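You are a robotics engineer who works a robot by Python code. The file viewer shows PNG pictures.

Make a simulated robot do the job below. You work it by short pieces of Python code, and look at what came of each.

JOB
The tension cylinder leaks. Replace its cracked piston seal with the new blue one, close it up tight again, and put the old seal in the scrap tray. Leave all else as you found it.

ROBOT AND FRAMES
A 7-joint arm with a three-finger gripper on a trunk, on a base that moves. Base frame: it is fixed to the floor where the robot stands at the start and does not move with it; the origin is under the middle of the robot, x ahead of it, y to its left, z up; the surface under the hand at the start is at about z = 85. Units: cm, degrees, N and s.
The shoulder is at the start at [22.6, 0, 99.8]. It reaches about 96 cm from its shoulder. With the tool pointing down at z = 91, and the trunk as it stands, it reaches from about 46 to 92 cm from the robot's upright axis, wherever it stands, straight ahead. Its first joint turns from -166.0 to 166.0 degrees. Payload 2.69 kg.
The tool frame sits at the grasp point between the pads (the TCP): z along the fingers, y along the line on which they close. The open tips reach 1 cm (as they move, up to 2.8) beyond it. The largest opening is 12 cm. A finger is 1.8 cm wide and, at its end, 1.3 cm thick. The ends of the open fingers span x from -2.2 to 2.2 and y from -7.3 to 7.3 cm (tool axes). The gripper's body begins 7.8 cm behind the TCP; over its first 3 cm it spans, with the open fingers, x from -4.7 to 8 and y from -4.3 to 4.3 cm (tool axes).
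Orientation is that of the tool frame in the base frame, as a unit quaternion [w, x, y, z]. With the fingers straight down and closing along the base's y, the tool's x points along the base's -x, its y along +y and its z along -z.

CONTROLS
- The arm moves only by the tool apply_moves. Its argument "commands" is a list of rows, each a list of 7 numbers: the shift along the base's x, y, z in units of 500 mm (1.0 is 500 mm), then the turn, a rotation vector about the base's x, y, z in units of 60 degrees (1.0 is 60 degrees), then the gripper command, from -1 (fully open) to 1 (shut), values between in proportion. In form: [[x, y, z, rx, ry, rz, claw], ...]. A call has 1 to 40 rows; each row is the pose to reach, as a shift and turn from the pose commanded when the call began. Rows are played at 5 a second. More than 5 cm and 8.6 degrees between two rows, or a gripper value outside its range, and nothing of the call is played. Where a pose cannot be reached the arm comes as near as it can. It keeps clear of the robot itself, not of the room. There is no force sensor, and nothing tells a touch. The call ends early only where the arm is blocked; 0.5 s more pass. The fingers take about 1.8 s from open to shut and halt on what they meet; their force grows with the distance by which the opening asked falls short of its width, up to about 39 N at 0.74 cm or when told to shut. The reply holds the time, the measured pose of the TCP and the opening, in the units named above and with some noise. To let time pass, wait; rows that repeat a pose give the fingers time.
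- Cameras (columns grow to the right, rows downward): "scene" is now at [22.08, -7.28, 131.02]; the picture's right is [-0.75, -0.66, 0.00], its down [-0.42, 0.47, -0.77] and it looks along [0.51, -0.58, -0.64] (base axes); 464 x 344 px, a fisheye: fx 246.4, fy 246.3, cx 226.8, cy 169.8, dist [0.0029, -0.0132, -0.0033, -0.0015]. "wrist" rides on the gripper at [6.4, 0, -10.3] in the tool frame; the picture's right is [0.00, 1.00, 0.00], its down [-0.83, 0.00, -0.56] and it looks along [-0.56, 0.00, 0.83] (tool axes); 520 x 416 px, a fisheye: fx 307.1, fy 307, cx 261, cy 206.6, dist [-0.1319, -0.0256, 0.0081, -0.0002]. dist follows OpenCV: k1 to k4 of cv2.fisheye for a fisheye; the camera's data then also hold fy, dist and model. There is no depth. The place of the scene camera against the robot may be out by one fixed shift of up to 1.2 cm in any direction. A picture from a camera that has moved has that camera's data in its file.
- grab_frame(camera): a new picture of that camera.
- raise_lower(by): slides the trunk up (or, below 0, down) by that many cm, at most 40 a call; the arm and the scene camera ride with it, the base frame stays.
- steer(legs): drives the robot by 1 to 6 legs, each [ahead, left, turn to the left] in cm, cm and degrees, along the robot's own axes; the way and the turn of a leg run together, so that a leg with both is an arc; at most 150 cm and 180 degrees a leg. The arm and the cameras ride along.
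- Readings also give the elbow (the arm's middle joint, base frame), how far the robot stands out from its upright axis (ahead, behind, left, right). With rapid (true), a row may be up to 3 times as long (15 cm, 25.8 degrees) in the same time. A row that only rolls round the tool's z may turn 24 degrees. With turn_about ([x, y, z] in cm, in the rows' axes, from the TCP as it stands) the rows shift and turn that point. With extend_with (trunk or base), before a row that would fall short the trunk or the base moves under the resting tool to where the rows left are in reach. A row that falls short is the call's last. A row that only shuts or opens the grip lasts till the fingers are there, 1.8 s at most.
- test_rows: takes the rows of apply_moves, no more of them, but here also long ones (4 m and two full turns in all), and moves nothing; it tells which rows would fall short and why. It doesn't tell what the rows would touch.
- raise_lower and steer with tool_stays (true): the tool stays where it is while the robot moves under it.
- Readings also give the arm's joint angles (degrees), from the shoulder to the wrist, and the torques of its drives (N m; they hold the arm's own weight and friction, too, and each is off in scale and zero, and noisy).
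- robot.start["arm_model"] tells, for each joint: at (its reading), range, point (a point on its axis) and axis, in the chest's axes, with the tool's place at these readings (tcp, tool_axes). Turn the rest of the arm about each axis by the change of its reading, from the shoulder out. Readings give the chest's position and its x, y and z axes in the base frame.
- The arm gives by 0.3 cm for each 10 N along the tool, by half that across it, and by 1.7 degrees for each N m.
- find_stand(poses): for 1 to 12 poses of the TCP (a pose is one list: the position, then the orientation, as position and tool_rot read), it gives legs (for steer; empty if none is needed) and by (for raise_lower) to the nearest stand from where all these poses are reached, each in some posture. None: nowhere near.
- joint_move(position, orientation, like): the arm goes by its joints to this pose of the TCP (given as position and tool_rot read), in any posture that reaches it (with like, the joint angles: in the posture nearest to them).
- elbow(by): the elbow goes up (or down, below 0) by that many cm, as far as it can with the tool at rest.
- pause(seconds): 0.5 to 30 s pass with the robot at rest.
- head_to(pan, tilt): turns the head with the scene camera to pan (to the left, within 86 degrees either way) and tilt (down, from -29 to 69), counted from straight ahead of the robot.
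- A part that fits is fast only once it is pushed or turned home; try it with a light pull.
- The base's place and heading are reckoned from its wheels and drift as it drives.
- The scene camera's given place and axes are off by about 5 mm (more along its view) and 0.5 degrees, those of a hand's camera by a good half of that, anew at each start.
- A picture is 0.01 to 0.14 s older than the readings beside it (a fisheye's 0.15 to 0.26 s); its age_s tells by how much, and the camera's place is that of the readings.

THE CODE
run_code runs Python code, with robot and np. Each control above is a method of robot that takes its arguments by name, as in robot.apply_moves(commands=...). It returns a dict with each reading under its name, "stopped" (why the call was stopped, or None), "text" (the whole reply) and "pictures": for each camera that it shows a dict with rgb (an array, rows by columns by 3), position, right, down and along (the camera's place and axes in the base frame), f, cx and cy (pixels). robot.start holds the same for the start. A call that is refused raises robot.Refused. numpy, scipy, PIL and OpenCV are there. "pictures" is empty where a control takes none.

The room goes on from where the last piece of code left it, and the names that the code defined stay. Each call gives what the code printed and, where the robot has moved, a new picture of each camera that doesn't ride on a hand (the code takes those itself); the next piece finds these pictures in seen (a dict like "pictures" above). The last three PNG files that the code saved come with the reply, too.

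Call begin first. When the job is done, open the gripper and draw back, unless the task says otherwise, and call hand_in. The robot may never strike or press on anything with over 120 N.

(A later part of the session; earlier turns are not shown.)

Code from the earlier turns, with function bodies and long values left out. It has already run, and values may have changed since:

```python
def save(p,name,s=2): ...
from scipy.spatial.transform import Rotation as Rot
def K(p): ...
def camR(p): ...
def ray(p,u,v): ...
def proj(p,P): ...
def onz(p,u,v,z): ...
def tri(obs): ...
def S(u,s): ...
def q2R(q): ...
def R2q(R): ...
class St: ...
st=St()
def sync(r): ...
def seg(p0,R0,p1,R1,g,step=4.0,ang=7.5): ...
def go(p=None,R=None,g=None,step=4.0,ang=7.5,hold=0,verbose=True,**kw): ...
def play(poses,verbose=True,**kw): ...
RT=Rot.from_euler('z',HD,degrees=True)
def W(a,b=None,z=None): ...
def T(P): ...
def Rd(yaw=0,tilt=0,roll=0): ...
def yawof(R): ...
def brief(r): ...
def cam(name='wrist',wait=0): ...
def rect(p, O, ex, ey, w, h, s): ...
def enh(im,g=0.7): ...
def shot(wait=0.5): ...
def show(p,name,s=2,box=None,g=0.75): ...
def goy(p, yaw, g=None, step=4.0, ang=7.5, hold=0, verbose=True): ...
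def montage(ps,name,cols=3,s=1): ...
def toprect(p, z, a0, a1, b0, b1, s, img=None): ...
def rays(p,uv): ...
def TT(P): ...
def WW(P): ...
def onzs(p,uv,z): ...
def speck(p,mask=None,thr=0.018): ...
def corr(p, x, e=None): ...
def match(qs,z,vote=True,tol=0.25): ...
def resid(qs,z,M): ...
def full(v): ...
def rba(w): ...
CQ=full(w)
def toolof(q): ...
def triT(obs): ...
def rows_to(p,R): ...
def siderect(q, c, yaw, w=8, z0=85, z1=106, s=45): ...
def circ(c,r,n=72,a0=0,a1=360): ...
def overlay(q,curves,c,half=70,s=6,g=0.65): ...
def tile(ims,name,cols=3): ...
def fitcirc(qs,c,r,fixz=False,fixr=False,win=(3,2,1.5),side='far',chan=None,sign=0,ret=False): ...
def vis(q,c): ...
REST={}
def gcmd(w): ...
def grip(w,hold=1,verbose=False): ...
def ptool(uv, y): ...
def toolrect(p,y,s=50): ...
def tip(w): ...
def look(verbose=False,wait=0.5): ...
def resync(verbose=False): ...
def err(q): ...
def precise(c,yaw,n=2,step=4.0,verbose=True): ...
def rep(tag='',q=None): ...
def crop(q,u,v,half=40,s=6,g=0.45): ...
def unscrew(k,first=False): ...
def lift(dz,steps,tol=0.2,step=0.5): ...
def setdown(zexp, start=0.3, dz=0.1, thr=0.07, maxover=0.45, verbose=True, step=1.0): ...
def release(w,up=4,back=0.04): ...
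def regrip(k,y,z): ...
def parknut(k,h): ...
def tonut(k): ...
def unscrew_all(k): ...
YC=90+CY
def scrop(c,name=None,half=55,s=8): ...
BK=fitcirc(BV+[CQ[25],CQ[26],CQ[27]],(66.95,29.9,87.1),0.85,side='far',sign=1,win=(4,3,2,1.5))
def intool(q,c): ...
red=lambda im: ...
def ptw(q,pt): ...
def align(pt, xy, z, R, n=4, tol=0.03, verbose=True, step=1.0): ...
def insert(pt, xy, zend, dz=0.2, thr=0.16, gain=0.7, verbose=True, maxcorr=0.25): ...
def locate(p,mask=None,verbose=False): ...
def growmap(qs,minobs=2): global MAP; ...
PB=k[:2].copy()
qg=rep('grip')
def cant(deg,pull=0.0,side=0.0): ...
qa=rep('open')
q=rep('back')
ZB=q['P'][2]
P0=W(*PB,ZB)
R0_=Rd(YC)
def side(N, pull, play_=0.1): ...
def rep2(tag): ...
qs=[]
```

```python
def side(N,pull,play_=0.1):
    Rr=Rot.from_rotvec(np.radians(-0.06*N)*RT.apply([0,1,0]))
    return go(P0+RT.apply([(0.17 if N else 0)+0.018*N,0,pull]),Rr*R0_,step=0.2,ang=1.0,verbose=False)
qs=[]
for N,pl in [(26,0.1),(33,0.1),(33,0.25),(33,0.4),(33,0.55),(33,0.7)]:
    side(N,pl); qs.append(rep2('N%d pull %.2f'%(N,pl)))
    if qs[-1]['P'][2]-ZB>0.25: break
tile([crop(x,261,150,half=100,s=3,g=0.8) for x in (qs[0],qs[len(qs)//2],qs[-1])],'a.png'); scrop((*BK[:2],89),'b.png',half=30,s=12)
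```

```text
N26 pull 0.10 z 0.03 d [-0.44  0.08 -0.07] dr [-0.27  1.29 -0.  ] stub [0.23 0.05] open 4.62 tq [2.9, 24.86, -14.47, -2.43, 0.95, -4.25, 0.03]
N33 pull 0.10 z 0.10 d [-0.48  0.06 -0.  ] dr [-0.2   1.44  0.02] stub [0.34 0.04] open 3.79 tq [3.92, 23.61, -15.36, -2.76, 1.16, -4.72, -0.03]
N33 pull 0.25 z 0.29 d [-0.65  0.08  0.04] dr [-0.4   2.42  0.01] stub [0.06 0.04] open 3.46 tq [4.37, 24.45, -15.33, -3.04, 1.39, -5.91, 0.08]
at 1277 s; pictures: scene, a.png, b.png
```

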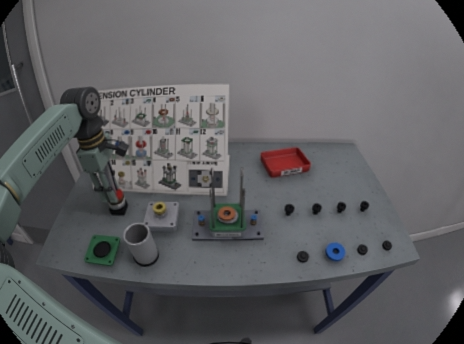

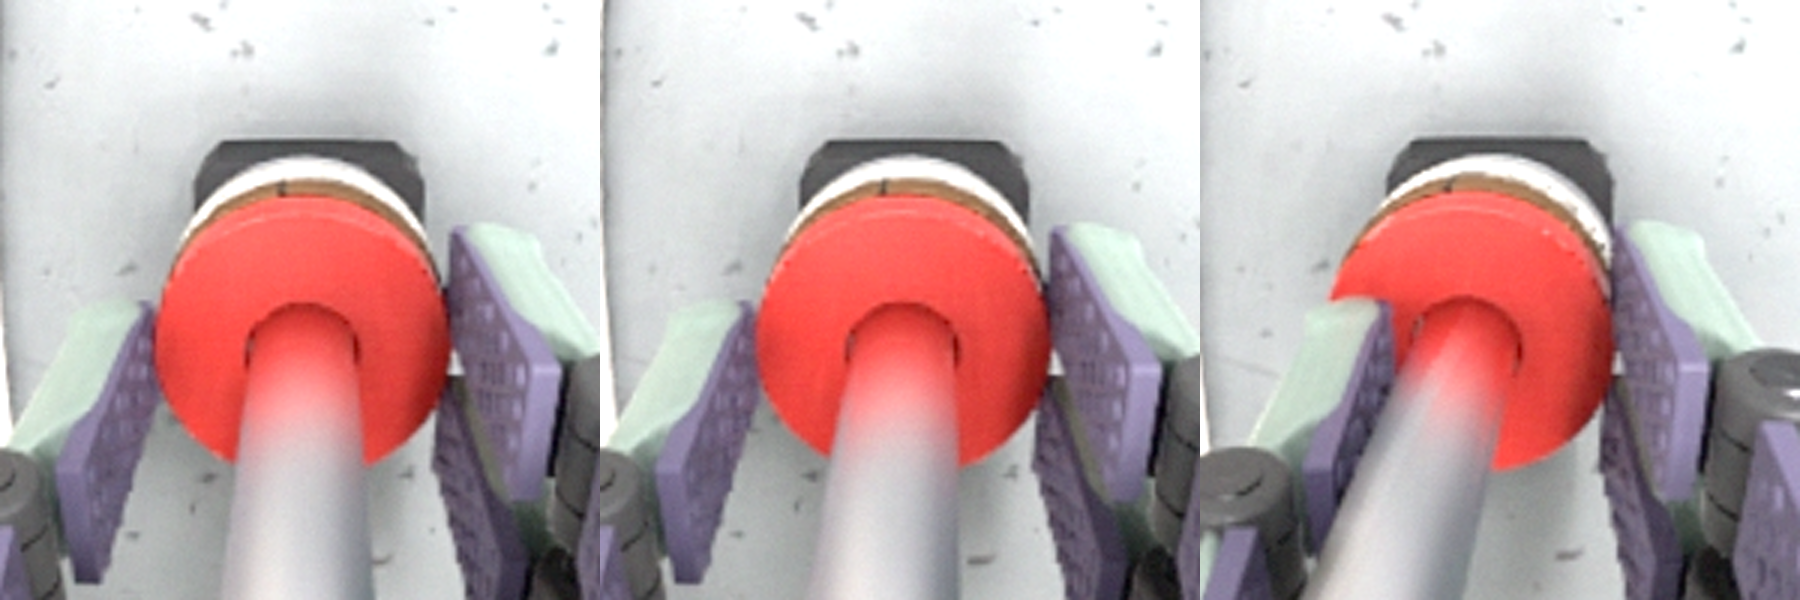

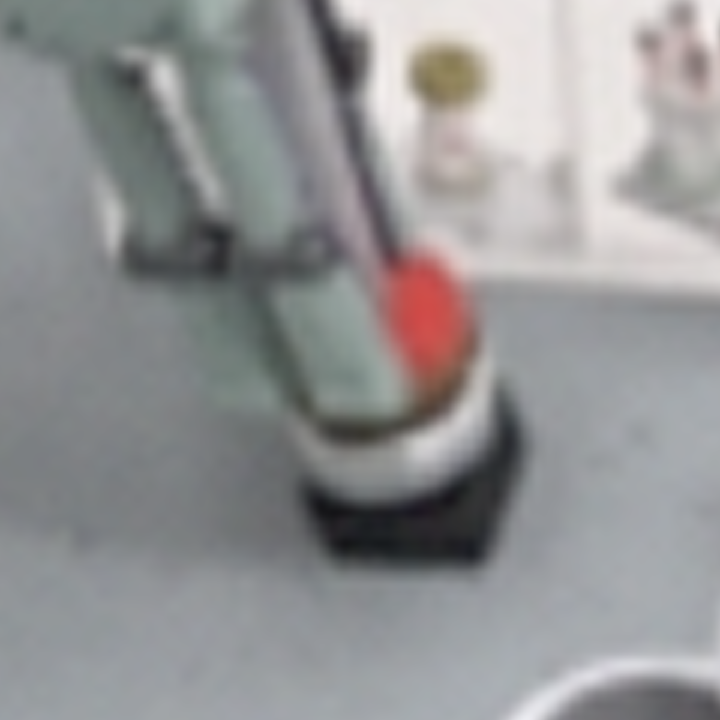

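```python
go(W(PB[0]+0.1,PB[1],ZB+0.45),Rd(YC),step=0.2,ang=0.7,verbose=False); q1=rep('unload')
for w_ in [3.6,4.0,4.4,4.8,5.2,6.0]:
    grip(w_)
q2=rep('open')
goy(W(*PB,96),YC,step=1,verbose=False); q3=resync()
k=fitcirc([q2,q3],(*PB,90.85),2.35,fixr=True,fixz=True,side='far',chan=red,sign=-1)
tile([crop(x,261,150,half=100,s=3,g=0.8) for x in (q1,q2,q3)],'a.png'); scrop((*BK[:2],92),'b.png',half=40,s=10)
```

```text
unload P [67.08 29.93 93.8 ] d [-0.01 -0.06  0.14] dr [-0.12 -0.33  0.04] open 1.48 tq [-0.72, 20.86, -10.37, -1.36, 0.13, 0.03, 0.01] n 51
open P [66.99 29.93 93.64] d [-0.1  -0.06 -0.02] dr [-0.05 -0.23  0.06] open 6.01 tq [-0.04, 23.03, -11.45, -1.64, -0.01, 0.05, 0.04] n 43
circle [67.101, 29.864, 90.85, 2.35] n 58 med 0.13
at 1285 s; pictures: scene, a.png, b.png
```

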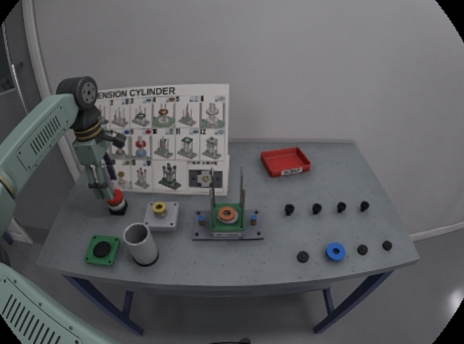

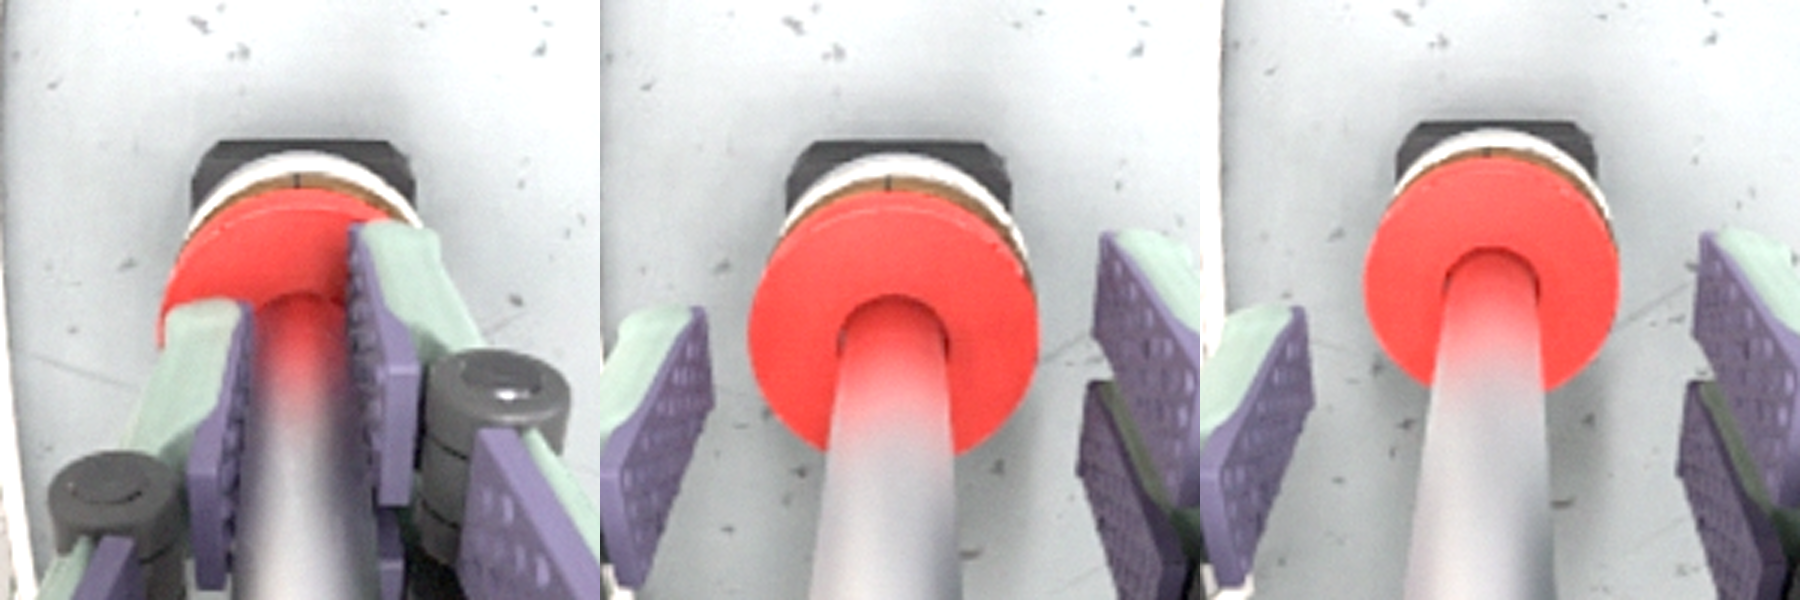

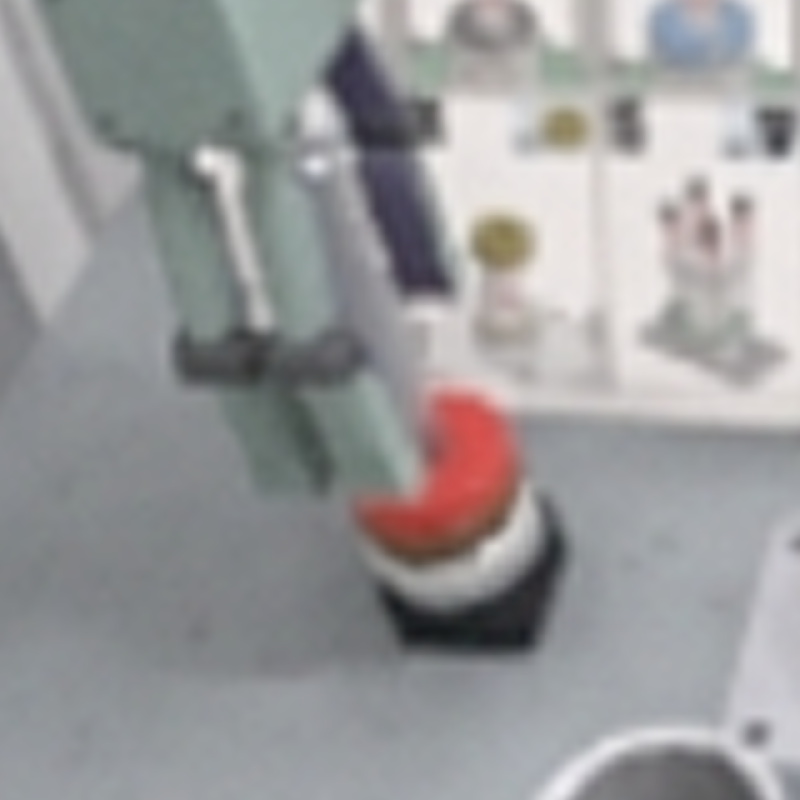

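```python
PB=np.array([67.07,29.89])
grip(5.6); q=precise((*PB,93.5),YC,step=0.6,n=3)
for z in [93.1,92.8,92.4,92.0,91.7]:
    goy(W(*PB,z),YC,step=0.3,verbose=False); qa=rep(z)
    if not st.ok: break
if st.ok:
    grip(0,hold=2); qg=rep('grip')
    play([(W(*PB,93.25),Rd(YC),1.0)]*4,verbose=False); q1=rep('eased')
    goy(W(*PB,93.9),YC,step=0.2,verbose=False); q2=rep('up')
    tile([crop(x,261,150,half=100,s=3,g=0.8) for x in (qg,q1,q2)],'a.png'); scrop((*BK[:2],89),'b.png',half=30,s=12)
```

```text
at [67.03 29.87 93.49] off [-0.04 -0.02 -0.01] rot [-0.13 -0.27  0.09] n 36 j [-81, 105, 84, 91, 75, 95, 78]
93.1 P [67.08 29.87 93.08] d [ 0.01 -0.02 -0.02] dr [-0.1  -0.23  0.11] open 5.61 tq [-0.62, 22.7, -11.39, -1.08, 0.06, -0.12, 0.0] n 39
92.8 P [66.99 29.86 93.02] d [-0.08 -0.03  0.22] dr [-0.05 -0.28  0.1 ] open 5.61 tq [-0.51, 20.51, -9.48, -0.89, 0.09, -0.03, -0.08] n 39
92.4 P [66.99 29.84 93.02] d [-0.08 -0.05  0.62] dr [-0.05 -0.42  0.05] open 5.61 tq [0.08, 16.17, -5.92, -0.12, 0.02, -0.02, -0.04] n 38
92.0 P [67.   29.8  93.02] d [-0.07 -0.09  1.02] dr [ 0.03 -0.54  0.07] open 5.61 tq [-0.22, 13.26, -2.36, -0.07, -0.06, 0.01, -0.01] n 41
91.7 P [67.01 29.84 93.01] d [-0.06 -0.05  1.31] dr [ 0.05 -0.65  0.09] open 5.61 tq [0.24, 11.3, 0.46, 0.31, -0.14, 0.2, 0.03] n 40
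grip P [67.   29.81 93.03] d [-0.07 -0.08  1.33] dr [ 0.05 -1.1   0.1 ] open 4.62 tq [-0.37, 12.03, 0.21, 0.38, -0.61, 0.85, 0.05] n 41
eased P [66.97 29.77 93.27] d [-0.1  -0.12  0.02] dr [-0.22 -0.34  0.04] open 4.62 tq [0.21, 22.32, -11.44, -1.63, -0.06, 0.01, 0.09] n 43
up P [67.04 29.92 94.  ] d [-0.03  0.03  0.1 ] dr [-0.26 -0.39  0.05] open 4.62 tq [-0.49, 22.89, -11.25, -1.71, -0.01, 0.07, 0.12] n 45
at 1300 s; pictures: scene, a.png, b.png
```

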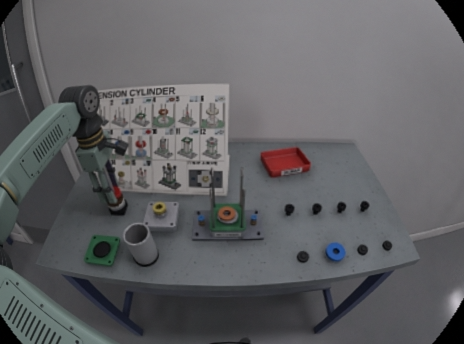

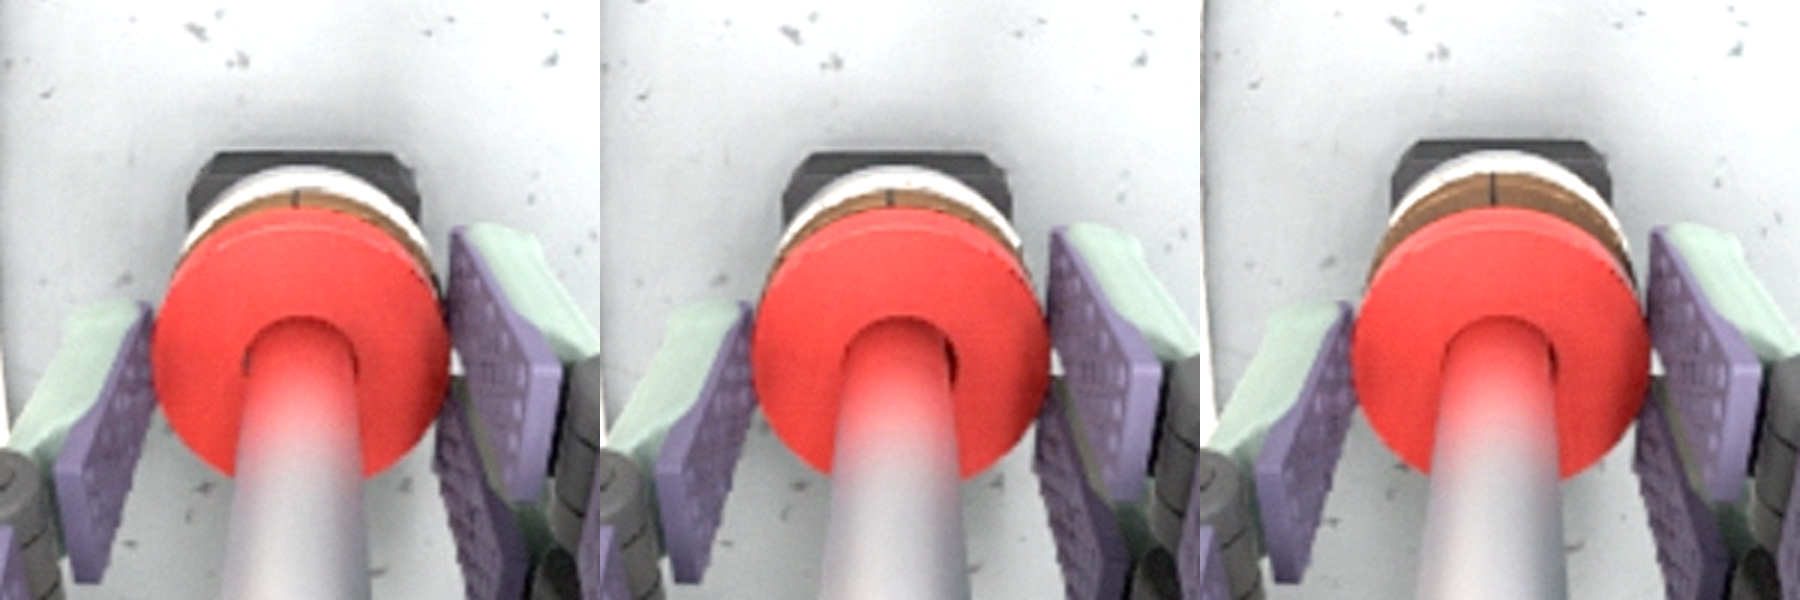

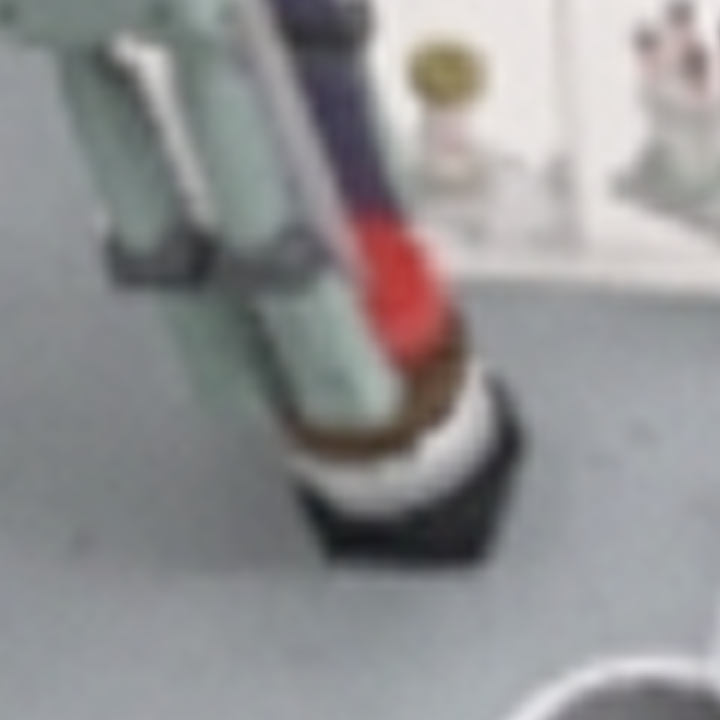

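```python
def slide_up(pt,xy,zend,dz=1.0,verbose=True,step=0.35):
    z=TT(st.p)[2]
    while z<zend-1e-6:
        z=min(z+dz,zend); c=TT(st.p); go(W(c[0],c[1],z),step=step,verbose=False); q=look(); d=q['P'][2]-z; e=ptw(q,pt)[:2]-xy
        if verbose: print('  z %.2f d %.2f'%(q['P'][2],d),'e',e,'dr',err(q)[1],'open',q['open'],'tq2',st.last['joint torques'][1])
        if d<-0.3 or not st.ok: print('RESISTS'); return q,False
        if np.linalg.norm(e)>0.04: c=TT(st.p); go(W(c[0]-0.7*e[0],c[1]-0.7*e[1],z),verbose=False)
    return q,True
RINGPT=np.array([0,0.02,2.6])
q,ok=slide_up(RINGPT,PB,99,dz=1.0); a=scrop((*BK[:2],94),half=40,s=9); qm=q
if ok: q,ok=slide_up(RINGPT,PB,106,dz=1.4)
tile([a,scrop((*BK[:2],94),half=40,s=9)],'b.png',cols=2); tile([crop(x,261,150,half=100,s=3,g=0.8) for x in (qm,q)],'a.png',cols=2)
```

```text
z 94.96 d 0.06 e [-0.06 -0.06] dr [-0.32 -0.37  0.05] open 4.62 tq2 22.93
  z 95.92 d 0.02 e [-0.05 -0.  ] dr [-0.29 -0.34  0.05] open 4.62 tq2 22.95
  z 96.97 d 0.07 e [0.02 0.03] dr [-0.25 -0.39  0.04] open 4.62 tq2 22.92
  z 97.93 d 0.03 e [0.03 0.03] dr [-0.24 -0.37  0.07] open 4.62 tq2 22.93
  z 98.95 d 0.05 e [0.01 0.02] dr [-0.25 -0.36  0.04] open 4.62 tq2 23.45
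  z 99.06 d 0.06 e [-0.    0.03] dr [-0.21 -0.4   0.08] open 4.62 tq2 23.38
  z 100.48 d 0.08 e [-0.06  0.02] dr [-0.25 -0.45  0.04] open 4.62 tq2 23.11
  z 101.82 d 0.02 e [ 0.01 -0.07] dr [-0.25 -0.42  0.04] open 4.62 tq2 23.22
  z 103.27 d 0.07 e [-0.06 -0.05] dr [-0.15 -0.45 -0.  ] open 4.62 tq2 23.04
  z 104.62 d 0.02 e [-0.03  0.07] dr [-0.24 -0.32  0.05] open 4.62 tq2 23.13
  z 106.04 d 0.04 e [ 0.1  -0.03] dr [-0.23 -0.41  0.04] open 4.62 tq2 23.72
at 1320 s; pictures: scene, b.png, a.png
```

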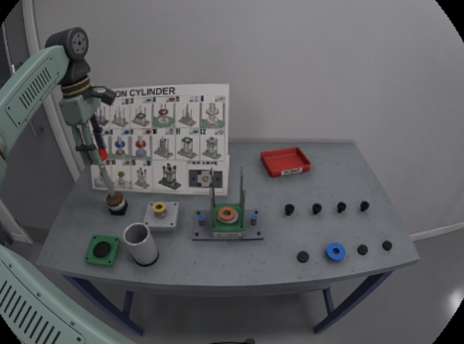

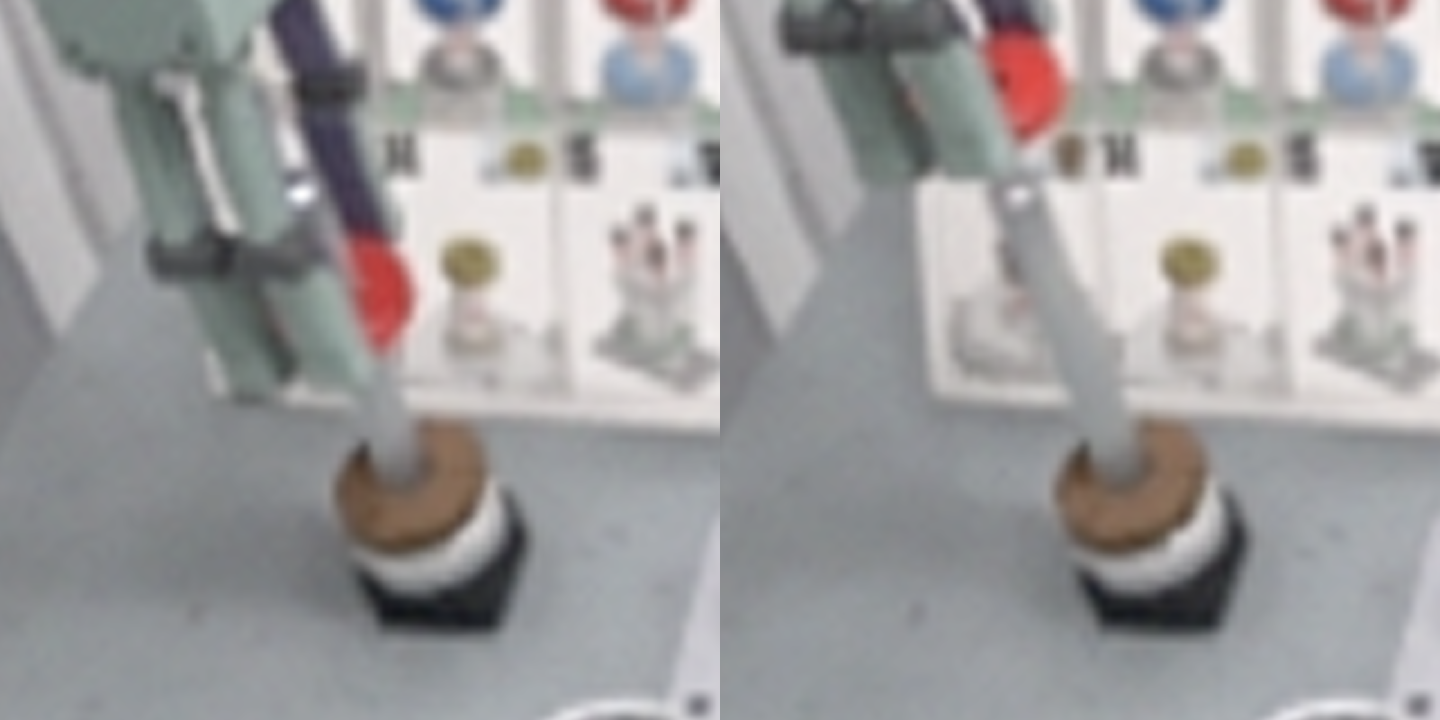

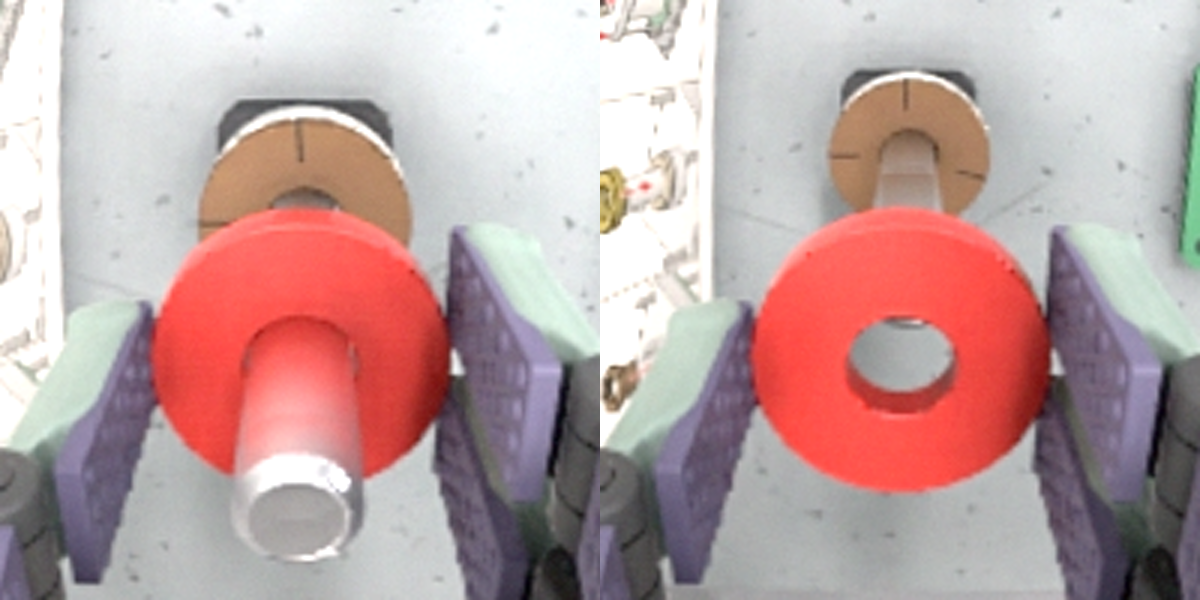

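```python
k=fitcirc([q],(*ptw(q,[0,0,2.18])[:2],q['P'][2]-2.18),2.35,fixr=True,fixz=True,side='far',chan=red,sign=-1); print(intool(q,k[:3]))
R1=REST['r1'][:2]
goy(W(60,20,108),YC,step=3,verbose=False); goy(W(*R1,107),YC,step=3,verbose=False); goy(W(*R1,92),YC,step=3,verbose=False)
q=align(RINGPT,R1,90.0,Rd(YC))
q,ok=insert(RINGPT,R1,88.5,dz=0.15,thr=0.14)
show(q,'a.png',2)
```

```text
circle [67.168, 29.885, 103.861, 2.335] n 37 med 0.09
[-0.03  0.02  2.18]
aligned e [0.02 0.02] z 90.11 rot [-0.01 -0.09  0.15] n 89 it 2
  z 89.95 d -0.02 e [0.02 0.03] dr [-0.03  0.02 -0.01] open 4.62
  z 89.79 d -0.03 e [0.02 0.03] dr [-0.07  0.01 -0.03] open 4.62
  z 89.57 d -0.09 e [0.03 0.03] dr [-0.05  0.02 -0.01] open 4.62
  z 89.45 d -0.06 e [-0.07  0.03] dr [-0.08 -0.02 -0.03] open 4.62
  z 89.27 d -0.09 e [0.05 0.03] dr [-0.03 -0.   -0.04] open 4.62
  z 89.16 d -0.06 e [0.05 0.03] dr [-0.03 -0.01 -0.03] open 4.62
  z 88.97 d -0.09 e [-0.05 -0.07] dr [-0.06 -0.01 -0.03] open 4.62
  z 88.91 d -0.01 e [0.06 0.03] dr [-0.04 -0.05 -0.01] open 4.62
  z 88.91 d 0.15 e [ 0.   -0.08] dr [-0.08 -0.15  0.03] open 4.62
at 1342 s; pictures: scene, a.png
```

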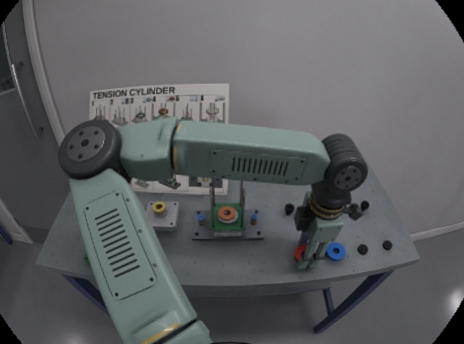

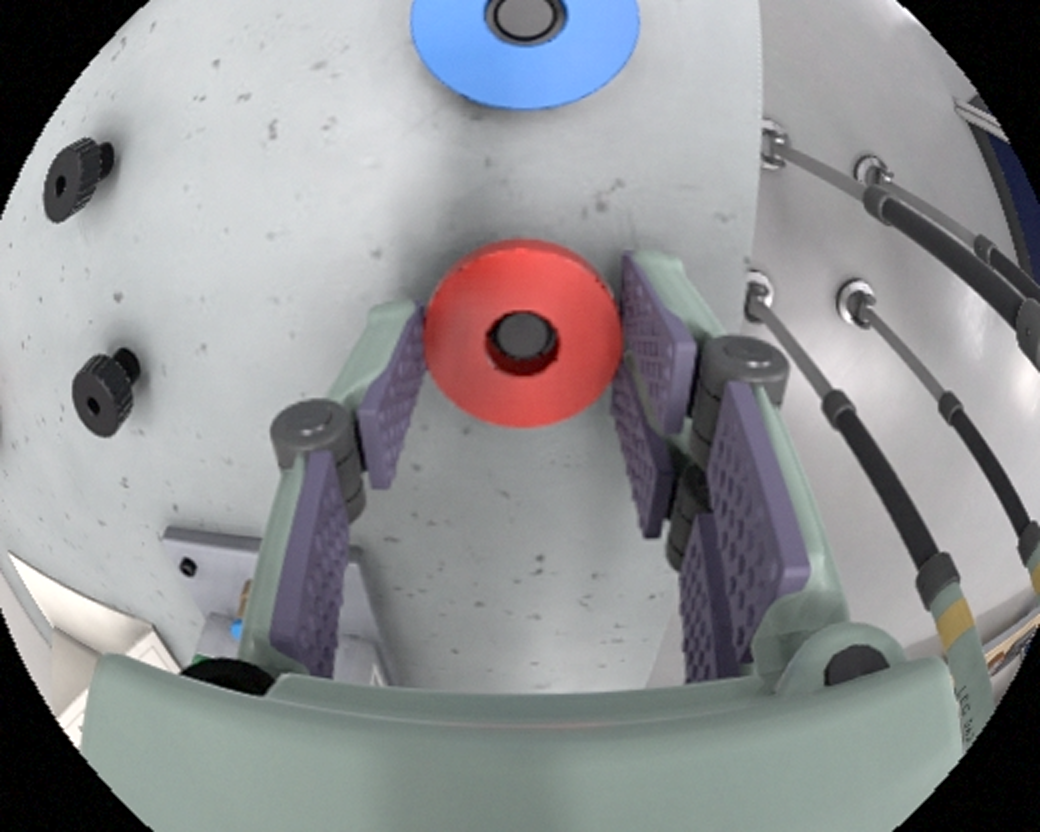

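```python
REDP=q['P'].copy(); release(5.8,up=4,back=0.1); rq=look()
goy(W(*R1,108),YC,verbose=False); goy(W(60,24,108),40,verbose=False); resync()
SY=20; RS_=Rd(SY,21); hd=np.array([np.cos(np.radians(SY)),np.sin(np.radians(SY)),0])
TIPPT=np.array([0,0.02,2.69])
def tcp_for(pt,c,R): return np.array(c,float)-RT.inv().apply(R.apply(pt))
go(W(tcp_for(TIPPT,np.array([*PB,103.5])-3*hd,RS_)),RS_)
go(W(tcp_for(TIPPT,np.array([*PB,95])-2.5*hd,RS_)),RS_,step=1.5); qv=resync()
brown=lambda im:im[...,0]-im[...,2]
k=fitcirc([qv,q0_] if False else [qv],(*PB,90.0),2.41,fixr=True,fixz=True,side='all',chan=brown,sign=-1)
go(W(tcp_for(TIPPT,np.array([*PB,89.1])-1.5*hd,RS_)),RS_,step=1.0); qw=resync()
k=fitcirc([qv,qw],(*PB,90.0),2.41,fixr=True,side='far',chan=brown,sign=-1)
tile([overlay(x,[circ(k[:3],k[3],36)],k[:3],half=100,s=4) for x in (qv,qw)],'a.png',cols=2); scrop((*BK[:2],96),'b.png',half=45,s=9)
```

```text
t 1350.5 T[ 63.29  28.34 105.99] yaw 20.1 zax [0.338, 0.125, -0.933] open 5.81 j [-92, 102, 60, 107, 82, 98, 142] tq [-0.15, 19.77, -10.72, -1.67, 0.51, -0.61, 0.01] stop None
t 1352.0 T[63.87 28.46 97.45] yaw 20.2 zax [0.338, 0.125, -0.933] open 5.81 j [-94, 96, 68, 113, 90, 92, 140] tq [0.47, 19.33, -10.87, -1.16, 0.65, -0.74, 0.02] stop None
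circle [66.902, 29.792, 90.0, 2.41] n 33 med 0.25
t 1354.1 T[64.93 28.88 91.75] yaw 19.7 zax [0.338, 0.119, -0.934] open 5.81 j [-94, 91, 74, 115, 96, 88, 140] tq [-0.03, 19.55, -11.44, -1.04, 0.54, -0.56, 0.06] stop None
circle [67.08, 29.873, 89.844, 2.41] n 51 med 0.15
at 1355 s; pictures: scene, a.png, b.png
```

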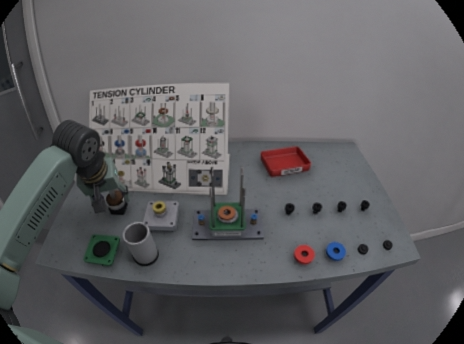

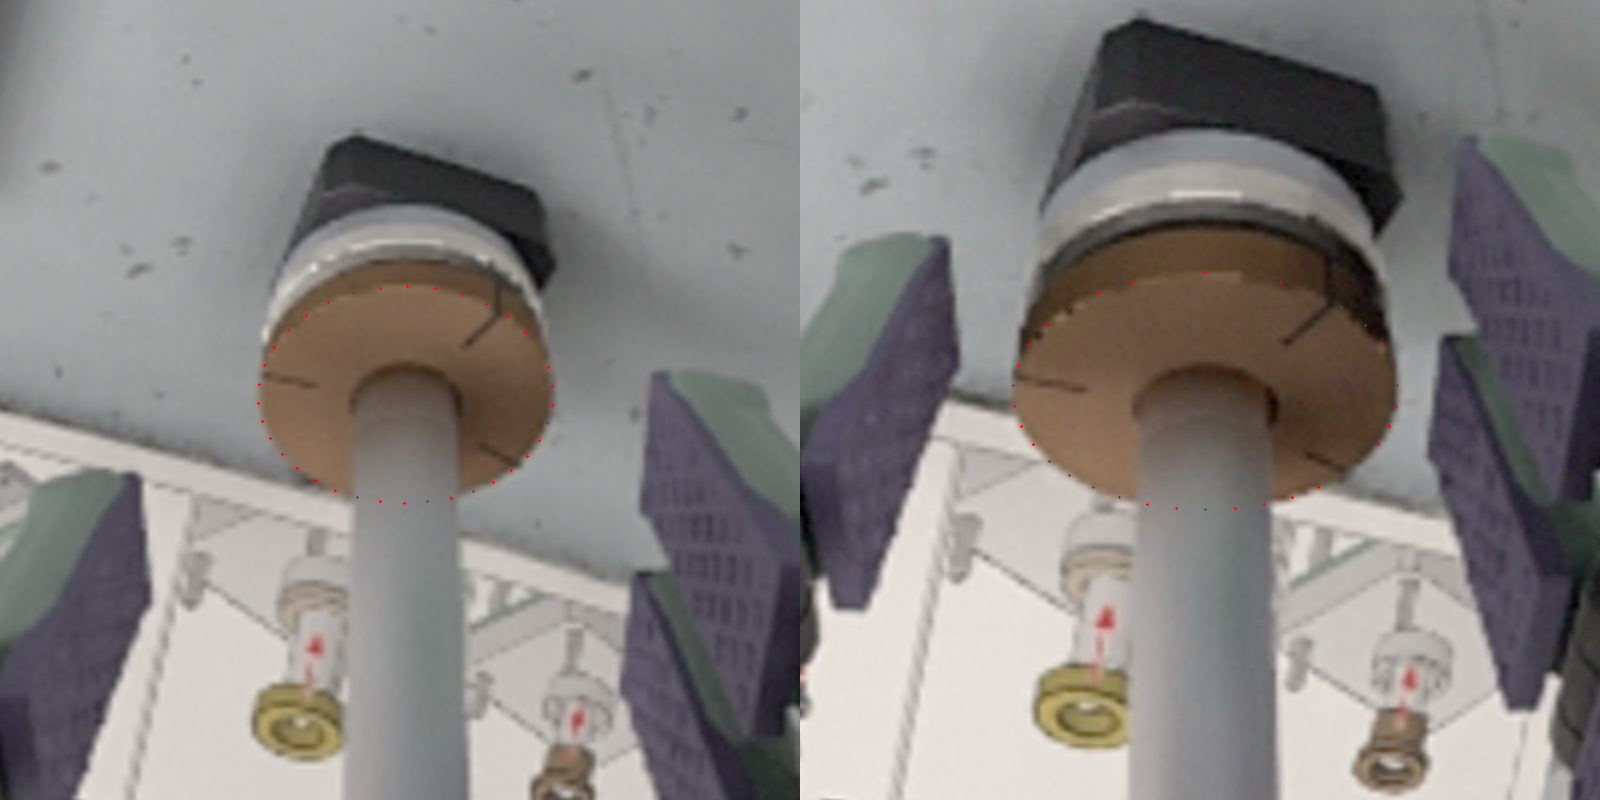

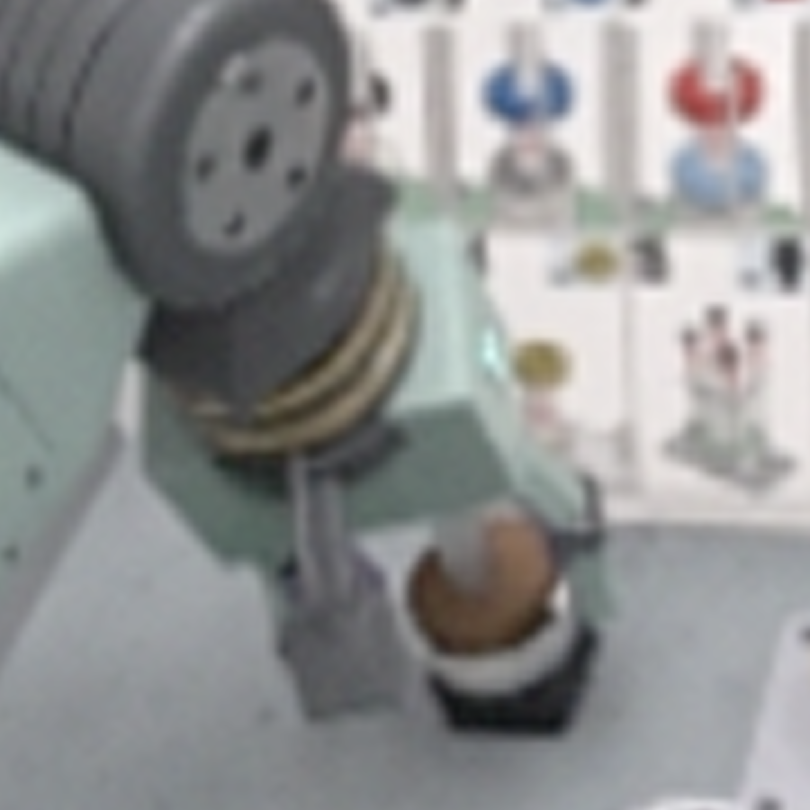

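```python
PB=np.array([67.08,29.88])
def rodov(q,zs=(92,94,96,97.5)):
    # silhouette marks of an upright rod, for checking its lean
    cp=TT(q['position']); d=PB-cp[:2]; n=np.array([-d[1],d[0]])/np.linalg.norm(d)
    return [np.array([[*(PB+s*0.8*n),z] for z in np.arange(90.5,99,0.5) for s in (-1,1)])]
qs=[]
for off in [0.8,0.4,0.1]:
    go(W(tcp_for(TIPPT,np.array([*PB,89.15])-off*hd,RS_)),RS_,step=0.3,verbose=False); q=rep(off); qs.append(q)
    print('   tip',ptw(q,TIPPT)-[*PB,0], 'seal',end=' '); fitcirc([q],(*PB,89.86),2.41,fixr=True,fixz=True,side='far',chan=brown,sign=-1)
tile([overlay(x,[circ((*PB,89.86),2.41,36)]+rodov(x),(*PB,91.5),half=130,s=2) for x in qs],'a.png',cols=3)
```

```text
0.8 P [65.38 29.39 91.61] d [-0.05  0.13 -0.05] dr [ 0.06 -0.05  0.21] open 5.81 tq [0.07, 20.56, -11.42, -0.58, 0.6, -0.57, 0.0] n 66
   tip [-0.8  -0.14 89.1 ] seal circle [67.066, 29.872, 89.86, 2.41] n 22 med 0.14
0.4 P [65.73 29.47 91.51] d [-0.07  0.08 -0.15] dr [ 0.09 -0.09  0.2 ] open 5.81 tq [0.38, 19.72, -11.69, -0.66, 0.59, -0.67, 0.07] n 59
   tip [-0.45 -0.05 89.01] seal circle [67.07, 29.866, 89.86, 2.41] n 25 med 0.26
0.1 P [65.97 29.53 91.52] d [-0.12  0.03 -0.14] dr [ 0.11 -0.15  0.19] open 5.81 tq [0.58, 20.97, -11.8, -0.42, 0.59, -0.61, -0.03] n 60
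   tip [-0.2   0.01 89.01] seal circle [67.085, 29.881, 89.86, 2.41] n 17 med 0.22
at 1358 s; pictures: scene, a.png
```

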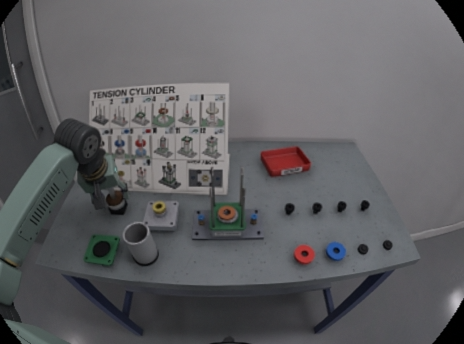

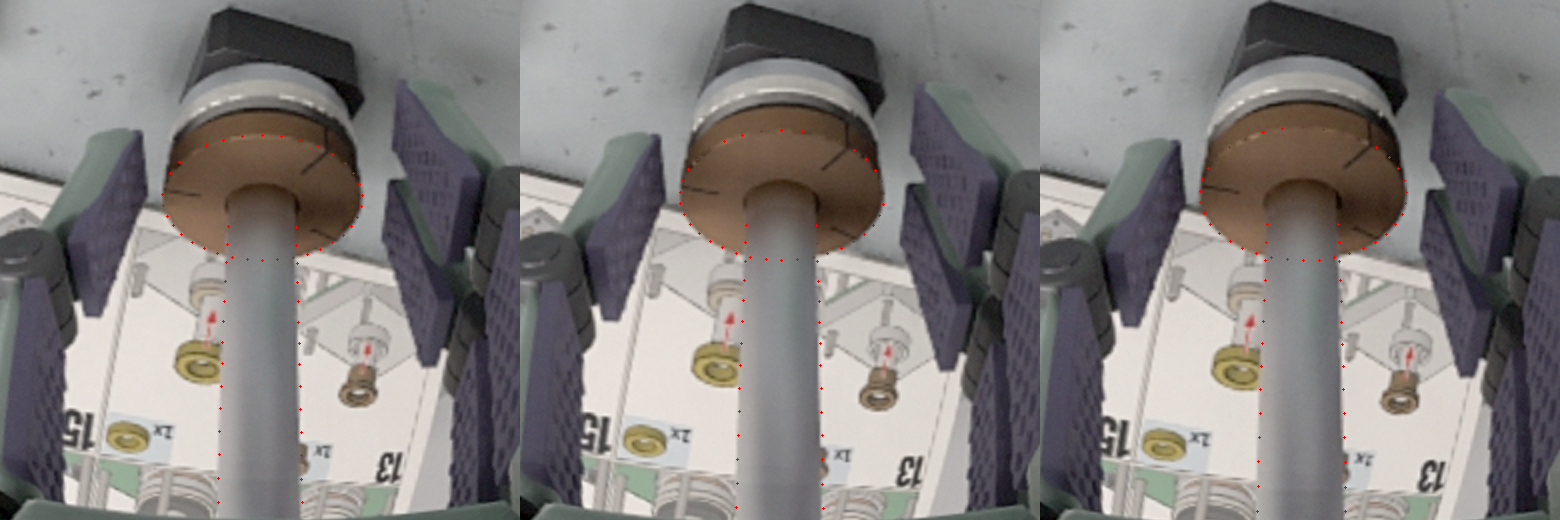

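```python
q=align(TIPPT,PB+0.12*hd[:2],q['P'][2]+0.12,RS_,n=3,step=0.2); print(ptw(q,TIPPT))
fitcirc([q],(*PB,89.86),2.41,fixr=True,fixz=True,side='far',chan=brown,sign=-1)
grip(4.3); qg=rep('grip')
ok=lift(0.8,4,tol=0.35); q2=look()
tile([overlay(x,[circ((*PB,89.86),2.41,36)]+rodov(x),(*PB,90.5),half=100,s=3) for x in (q,qg,q2)],'a.png',cols=3)
```

```text
aligned e [ 0.03 -0.01] z 91.52 rot [ 0.06 -0.14  0.18] n 67 it 2
[67.22 29.91 89.01]
circle [67.062, 29.87, 89.86, 2.41] n 19 med 0.12
grip P [66.33 29.61 91.53] d [0.01 0.06 0.01] dr [ 0.01 -0.01  0.02] open 4.77 tq [-0.27, 20.12, -11.69, -0.59, 0.52, -0.52, 0.0] n 69
 lift 0.20 d [0.01 0.06 0.01] dr [0.   0.01 0.03] open 4.77 n 71
 lift 0.40 d [ 0.01 -0.04  0.01] dr [-0.    0.02  0.01] open 4.77 n 68
 lift 0.60 d [ 0.02 -0.04 -0.05] dr [-0.02  0.1   0.04] open 4.77 n 71
 lift 0.80 d [ 0.01  0.06 -0.06] dr [0.01 0.01 0.03] open 4.77 n 68
at 1367 s; pictures: scene, a.png
```

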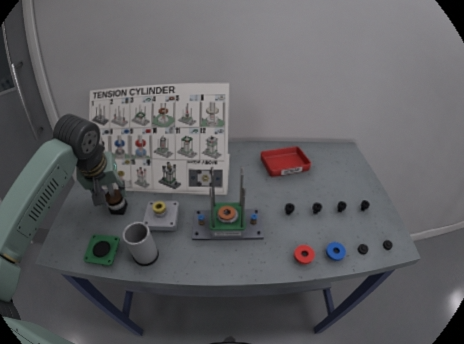

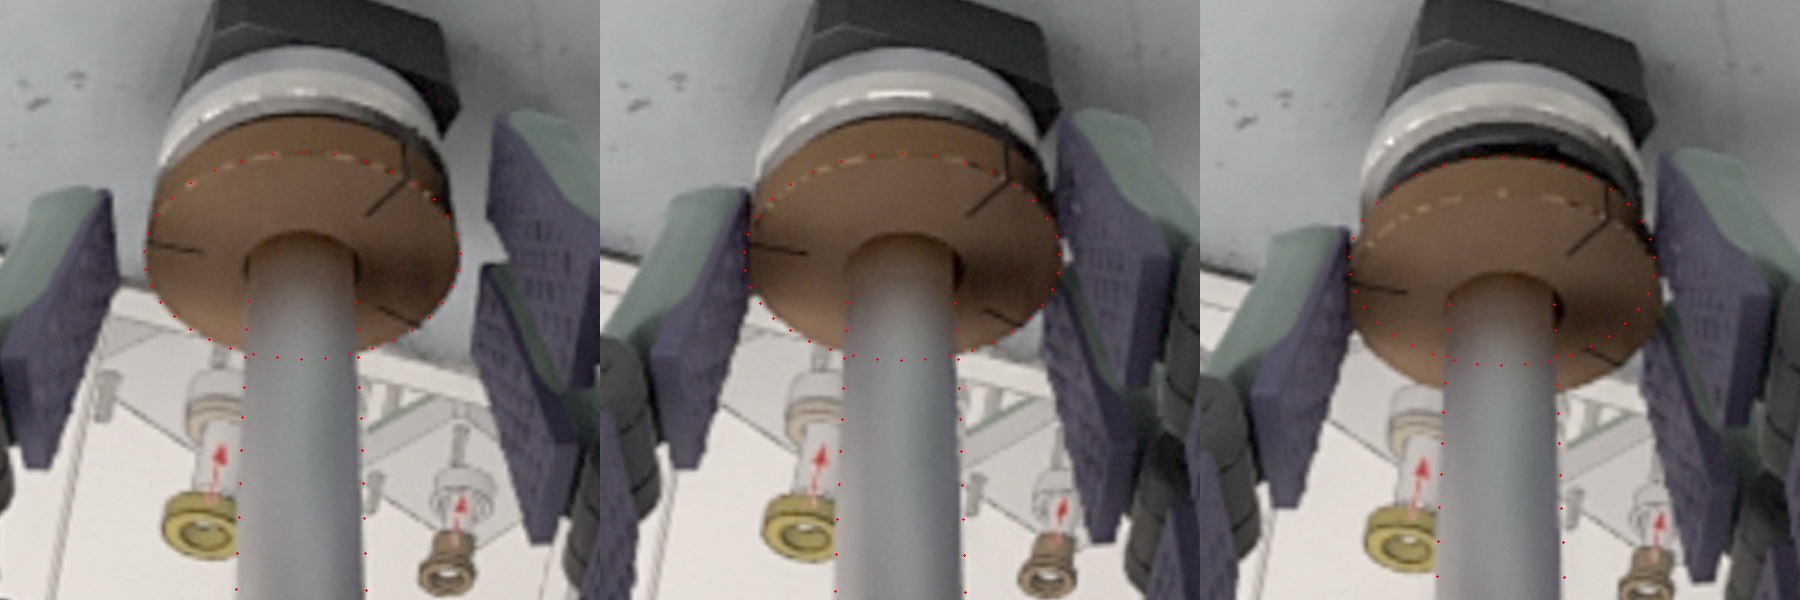

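```python
SEALPT=intool(qg,(67.065,29.87,89.45)); print(SEALPT); SEALG=qg
q,ok=slide_up(SEALPT,np.array([67.065,29.87]),106,dz=1.5)
show(q,'a.png',2)
TRq=[CQ[0],CQ[1],CQ[13],CQ[14],CQ[15]]
tile([enh(toprect(x,87.4,76,96,-32,-8,25)[0]) for x in TRq],'b.png')
```

```text
[ 0.02 -0.01  2.22]
  z 93.88 d 0.06 e [ 0.   -0.02] dr [ 0.02 -0.01  0.01] open 4.77 tq2 20.41
  z 95.34 d 0.02 e [-0.07  0.02] dr [ 0.02 -0.05  0.02] open 4.77 tq2 21.08
  z 96.86 d 0.04 e [-0.   -0.08] dr [-0.    0.01  0.05] open 4.77 tq2 20.65
  z 98.28 d -0.04 e [0.01 0.03] dr [0.   0.04 0.04] open 4.77 tq2 20.87
  z 99.91 d 0.09 e [0.   0.06] dr [0.03 0.05 0.03] open 4.77 tq2 20.86
  z 101.28 d -0.04 e [ 0.01 -0.03] dr [0.03 0.03 0.05] open 4.77 tq2 20.84
  z 102.81 d -0.01 e [ 0.1  -0.07] dr [-0.01  0.08  0.03] open 4.77 tq2 21.02
  z 104.28 d -0.04 e [-0.08 -0.02] dr [ 0.   -0.03  0.03] open 4.77 tq2 21.03
  z 105.87 d 0.05 e [-0.01  0.12] dr [-0.04 -0.01  0.01] open 4.77 tq2 20.89
  z 105.95 d -0.05 e [-0.01  0.02] dr [-0.04 -0.01  0.01] open 4.77 tq2 21.39
at 1388 s; pictures: scene, a.png, b.png
```

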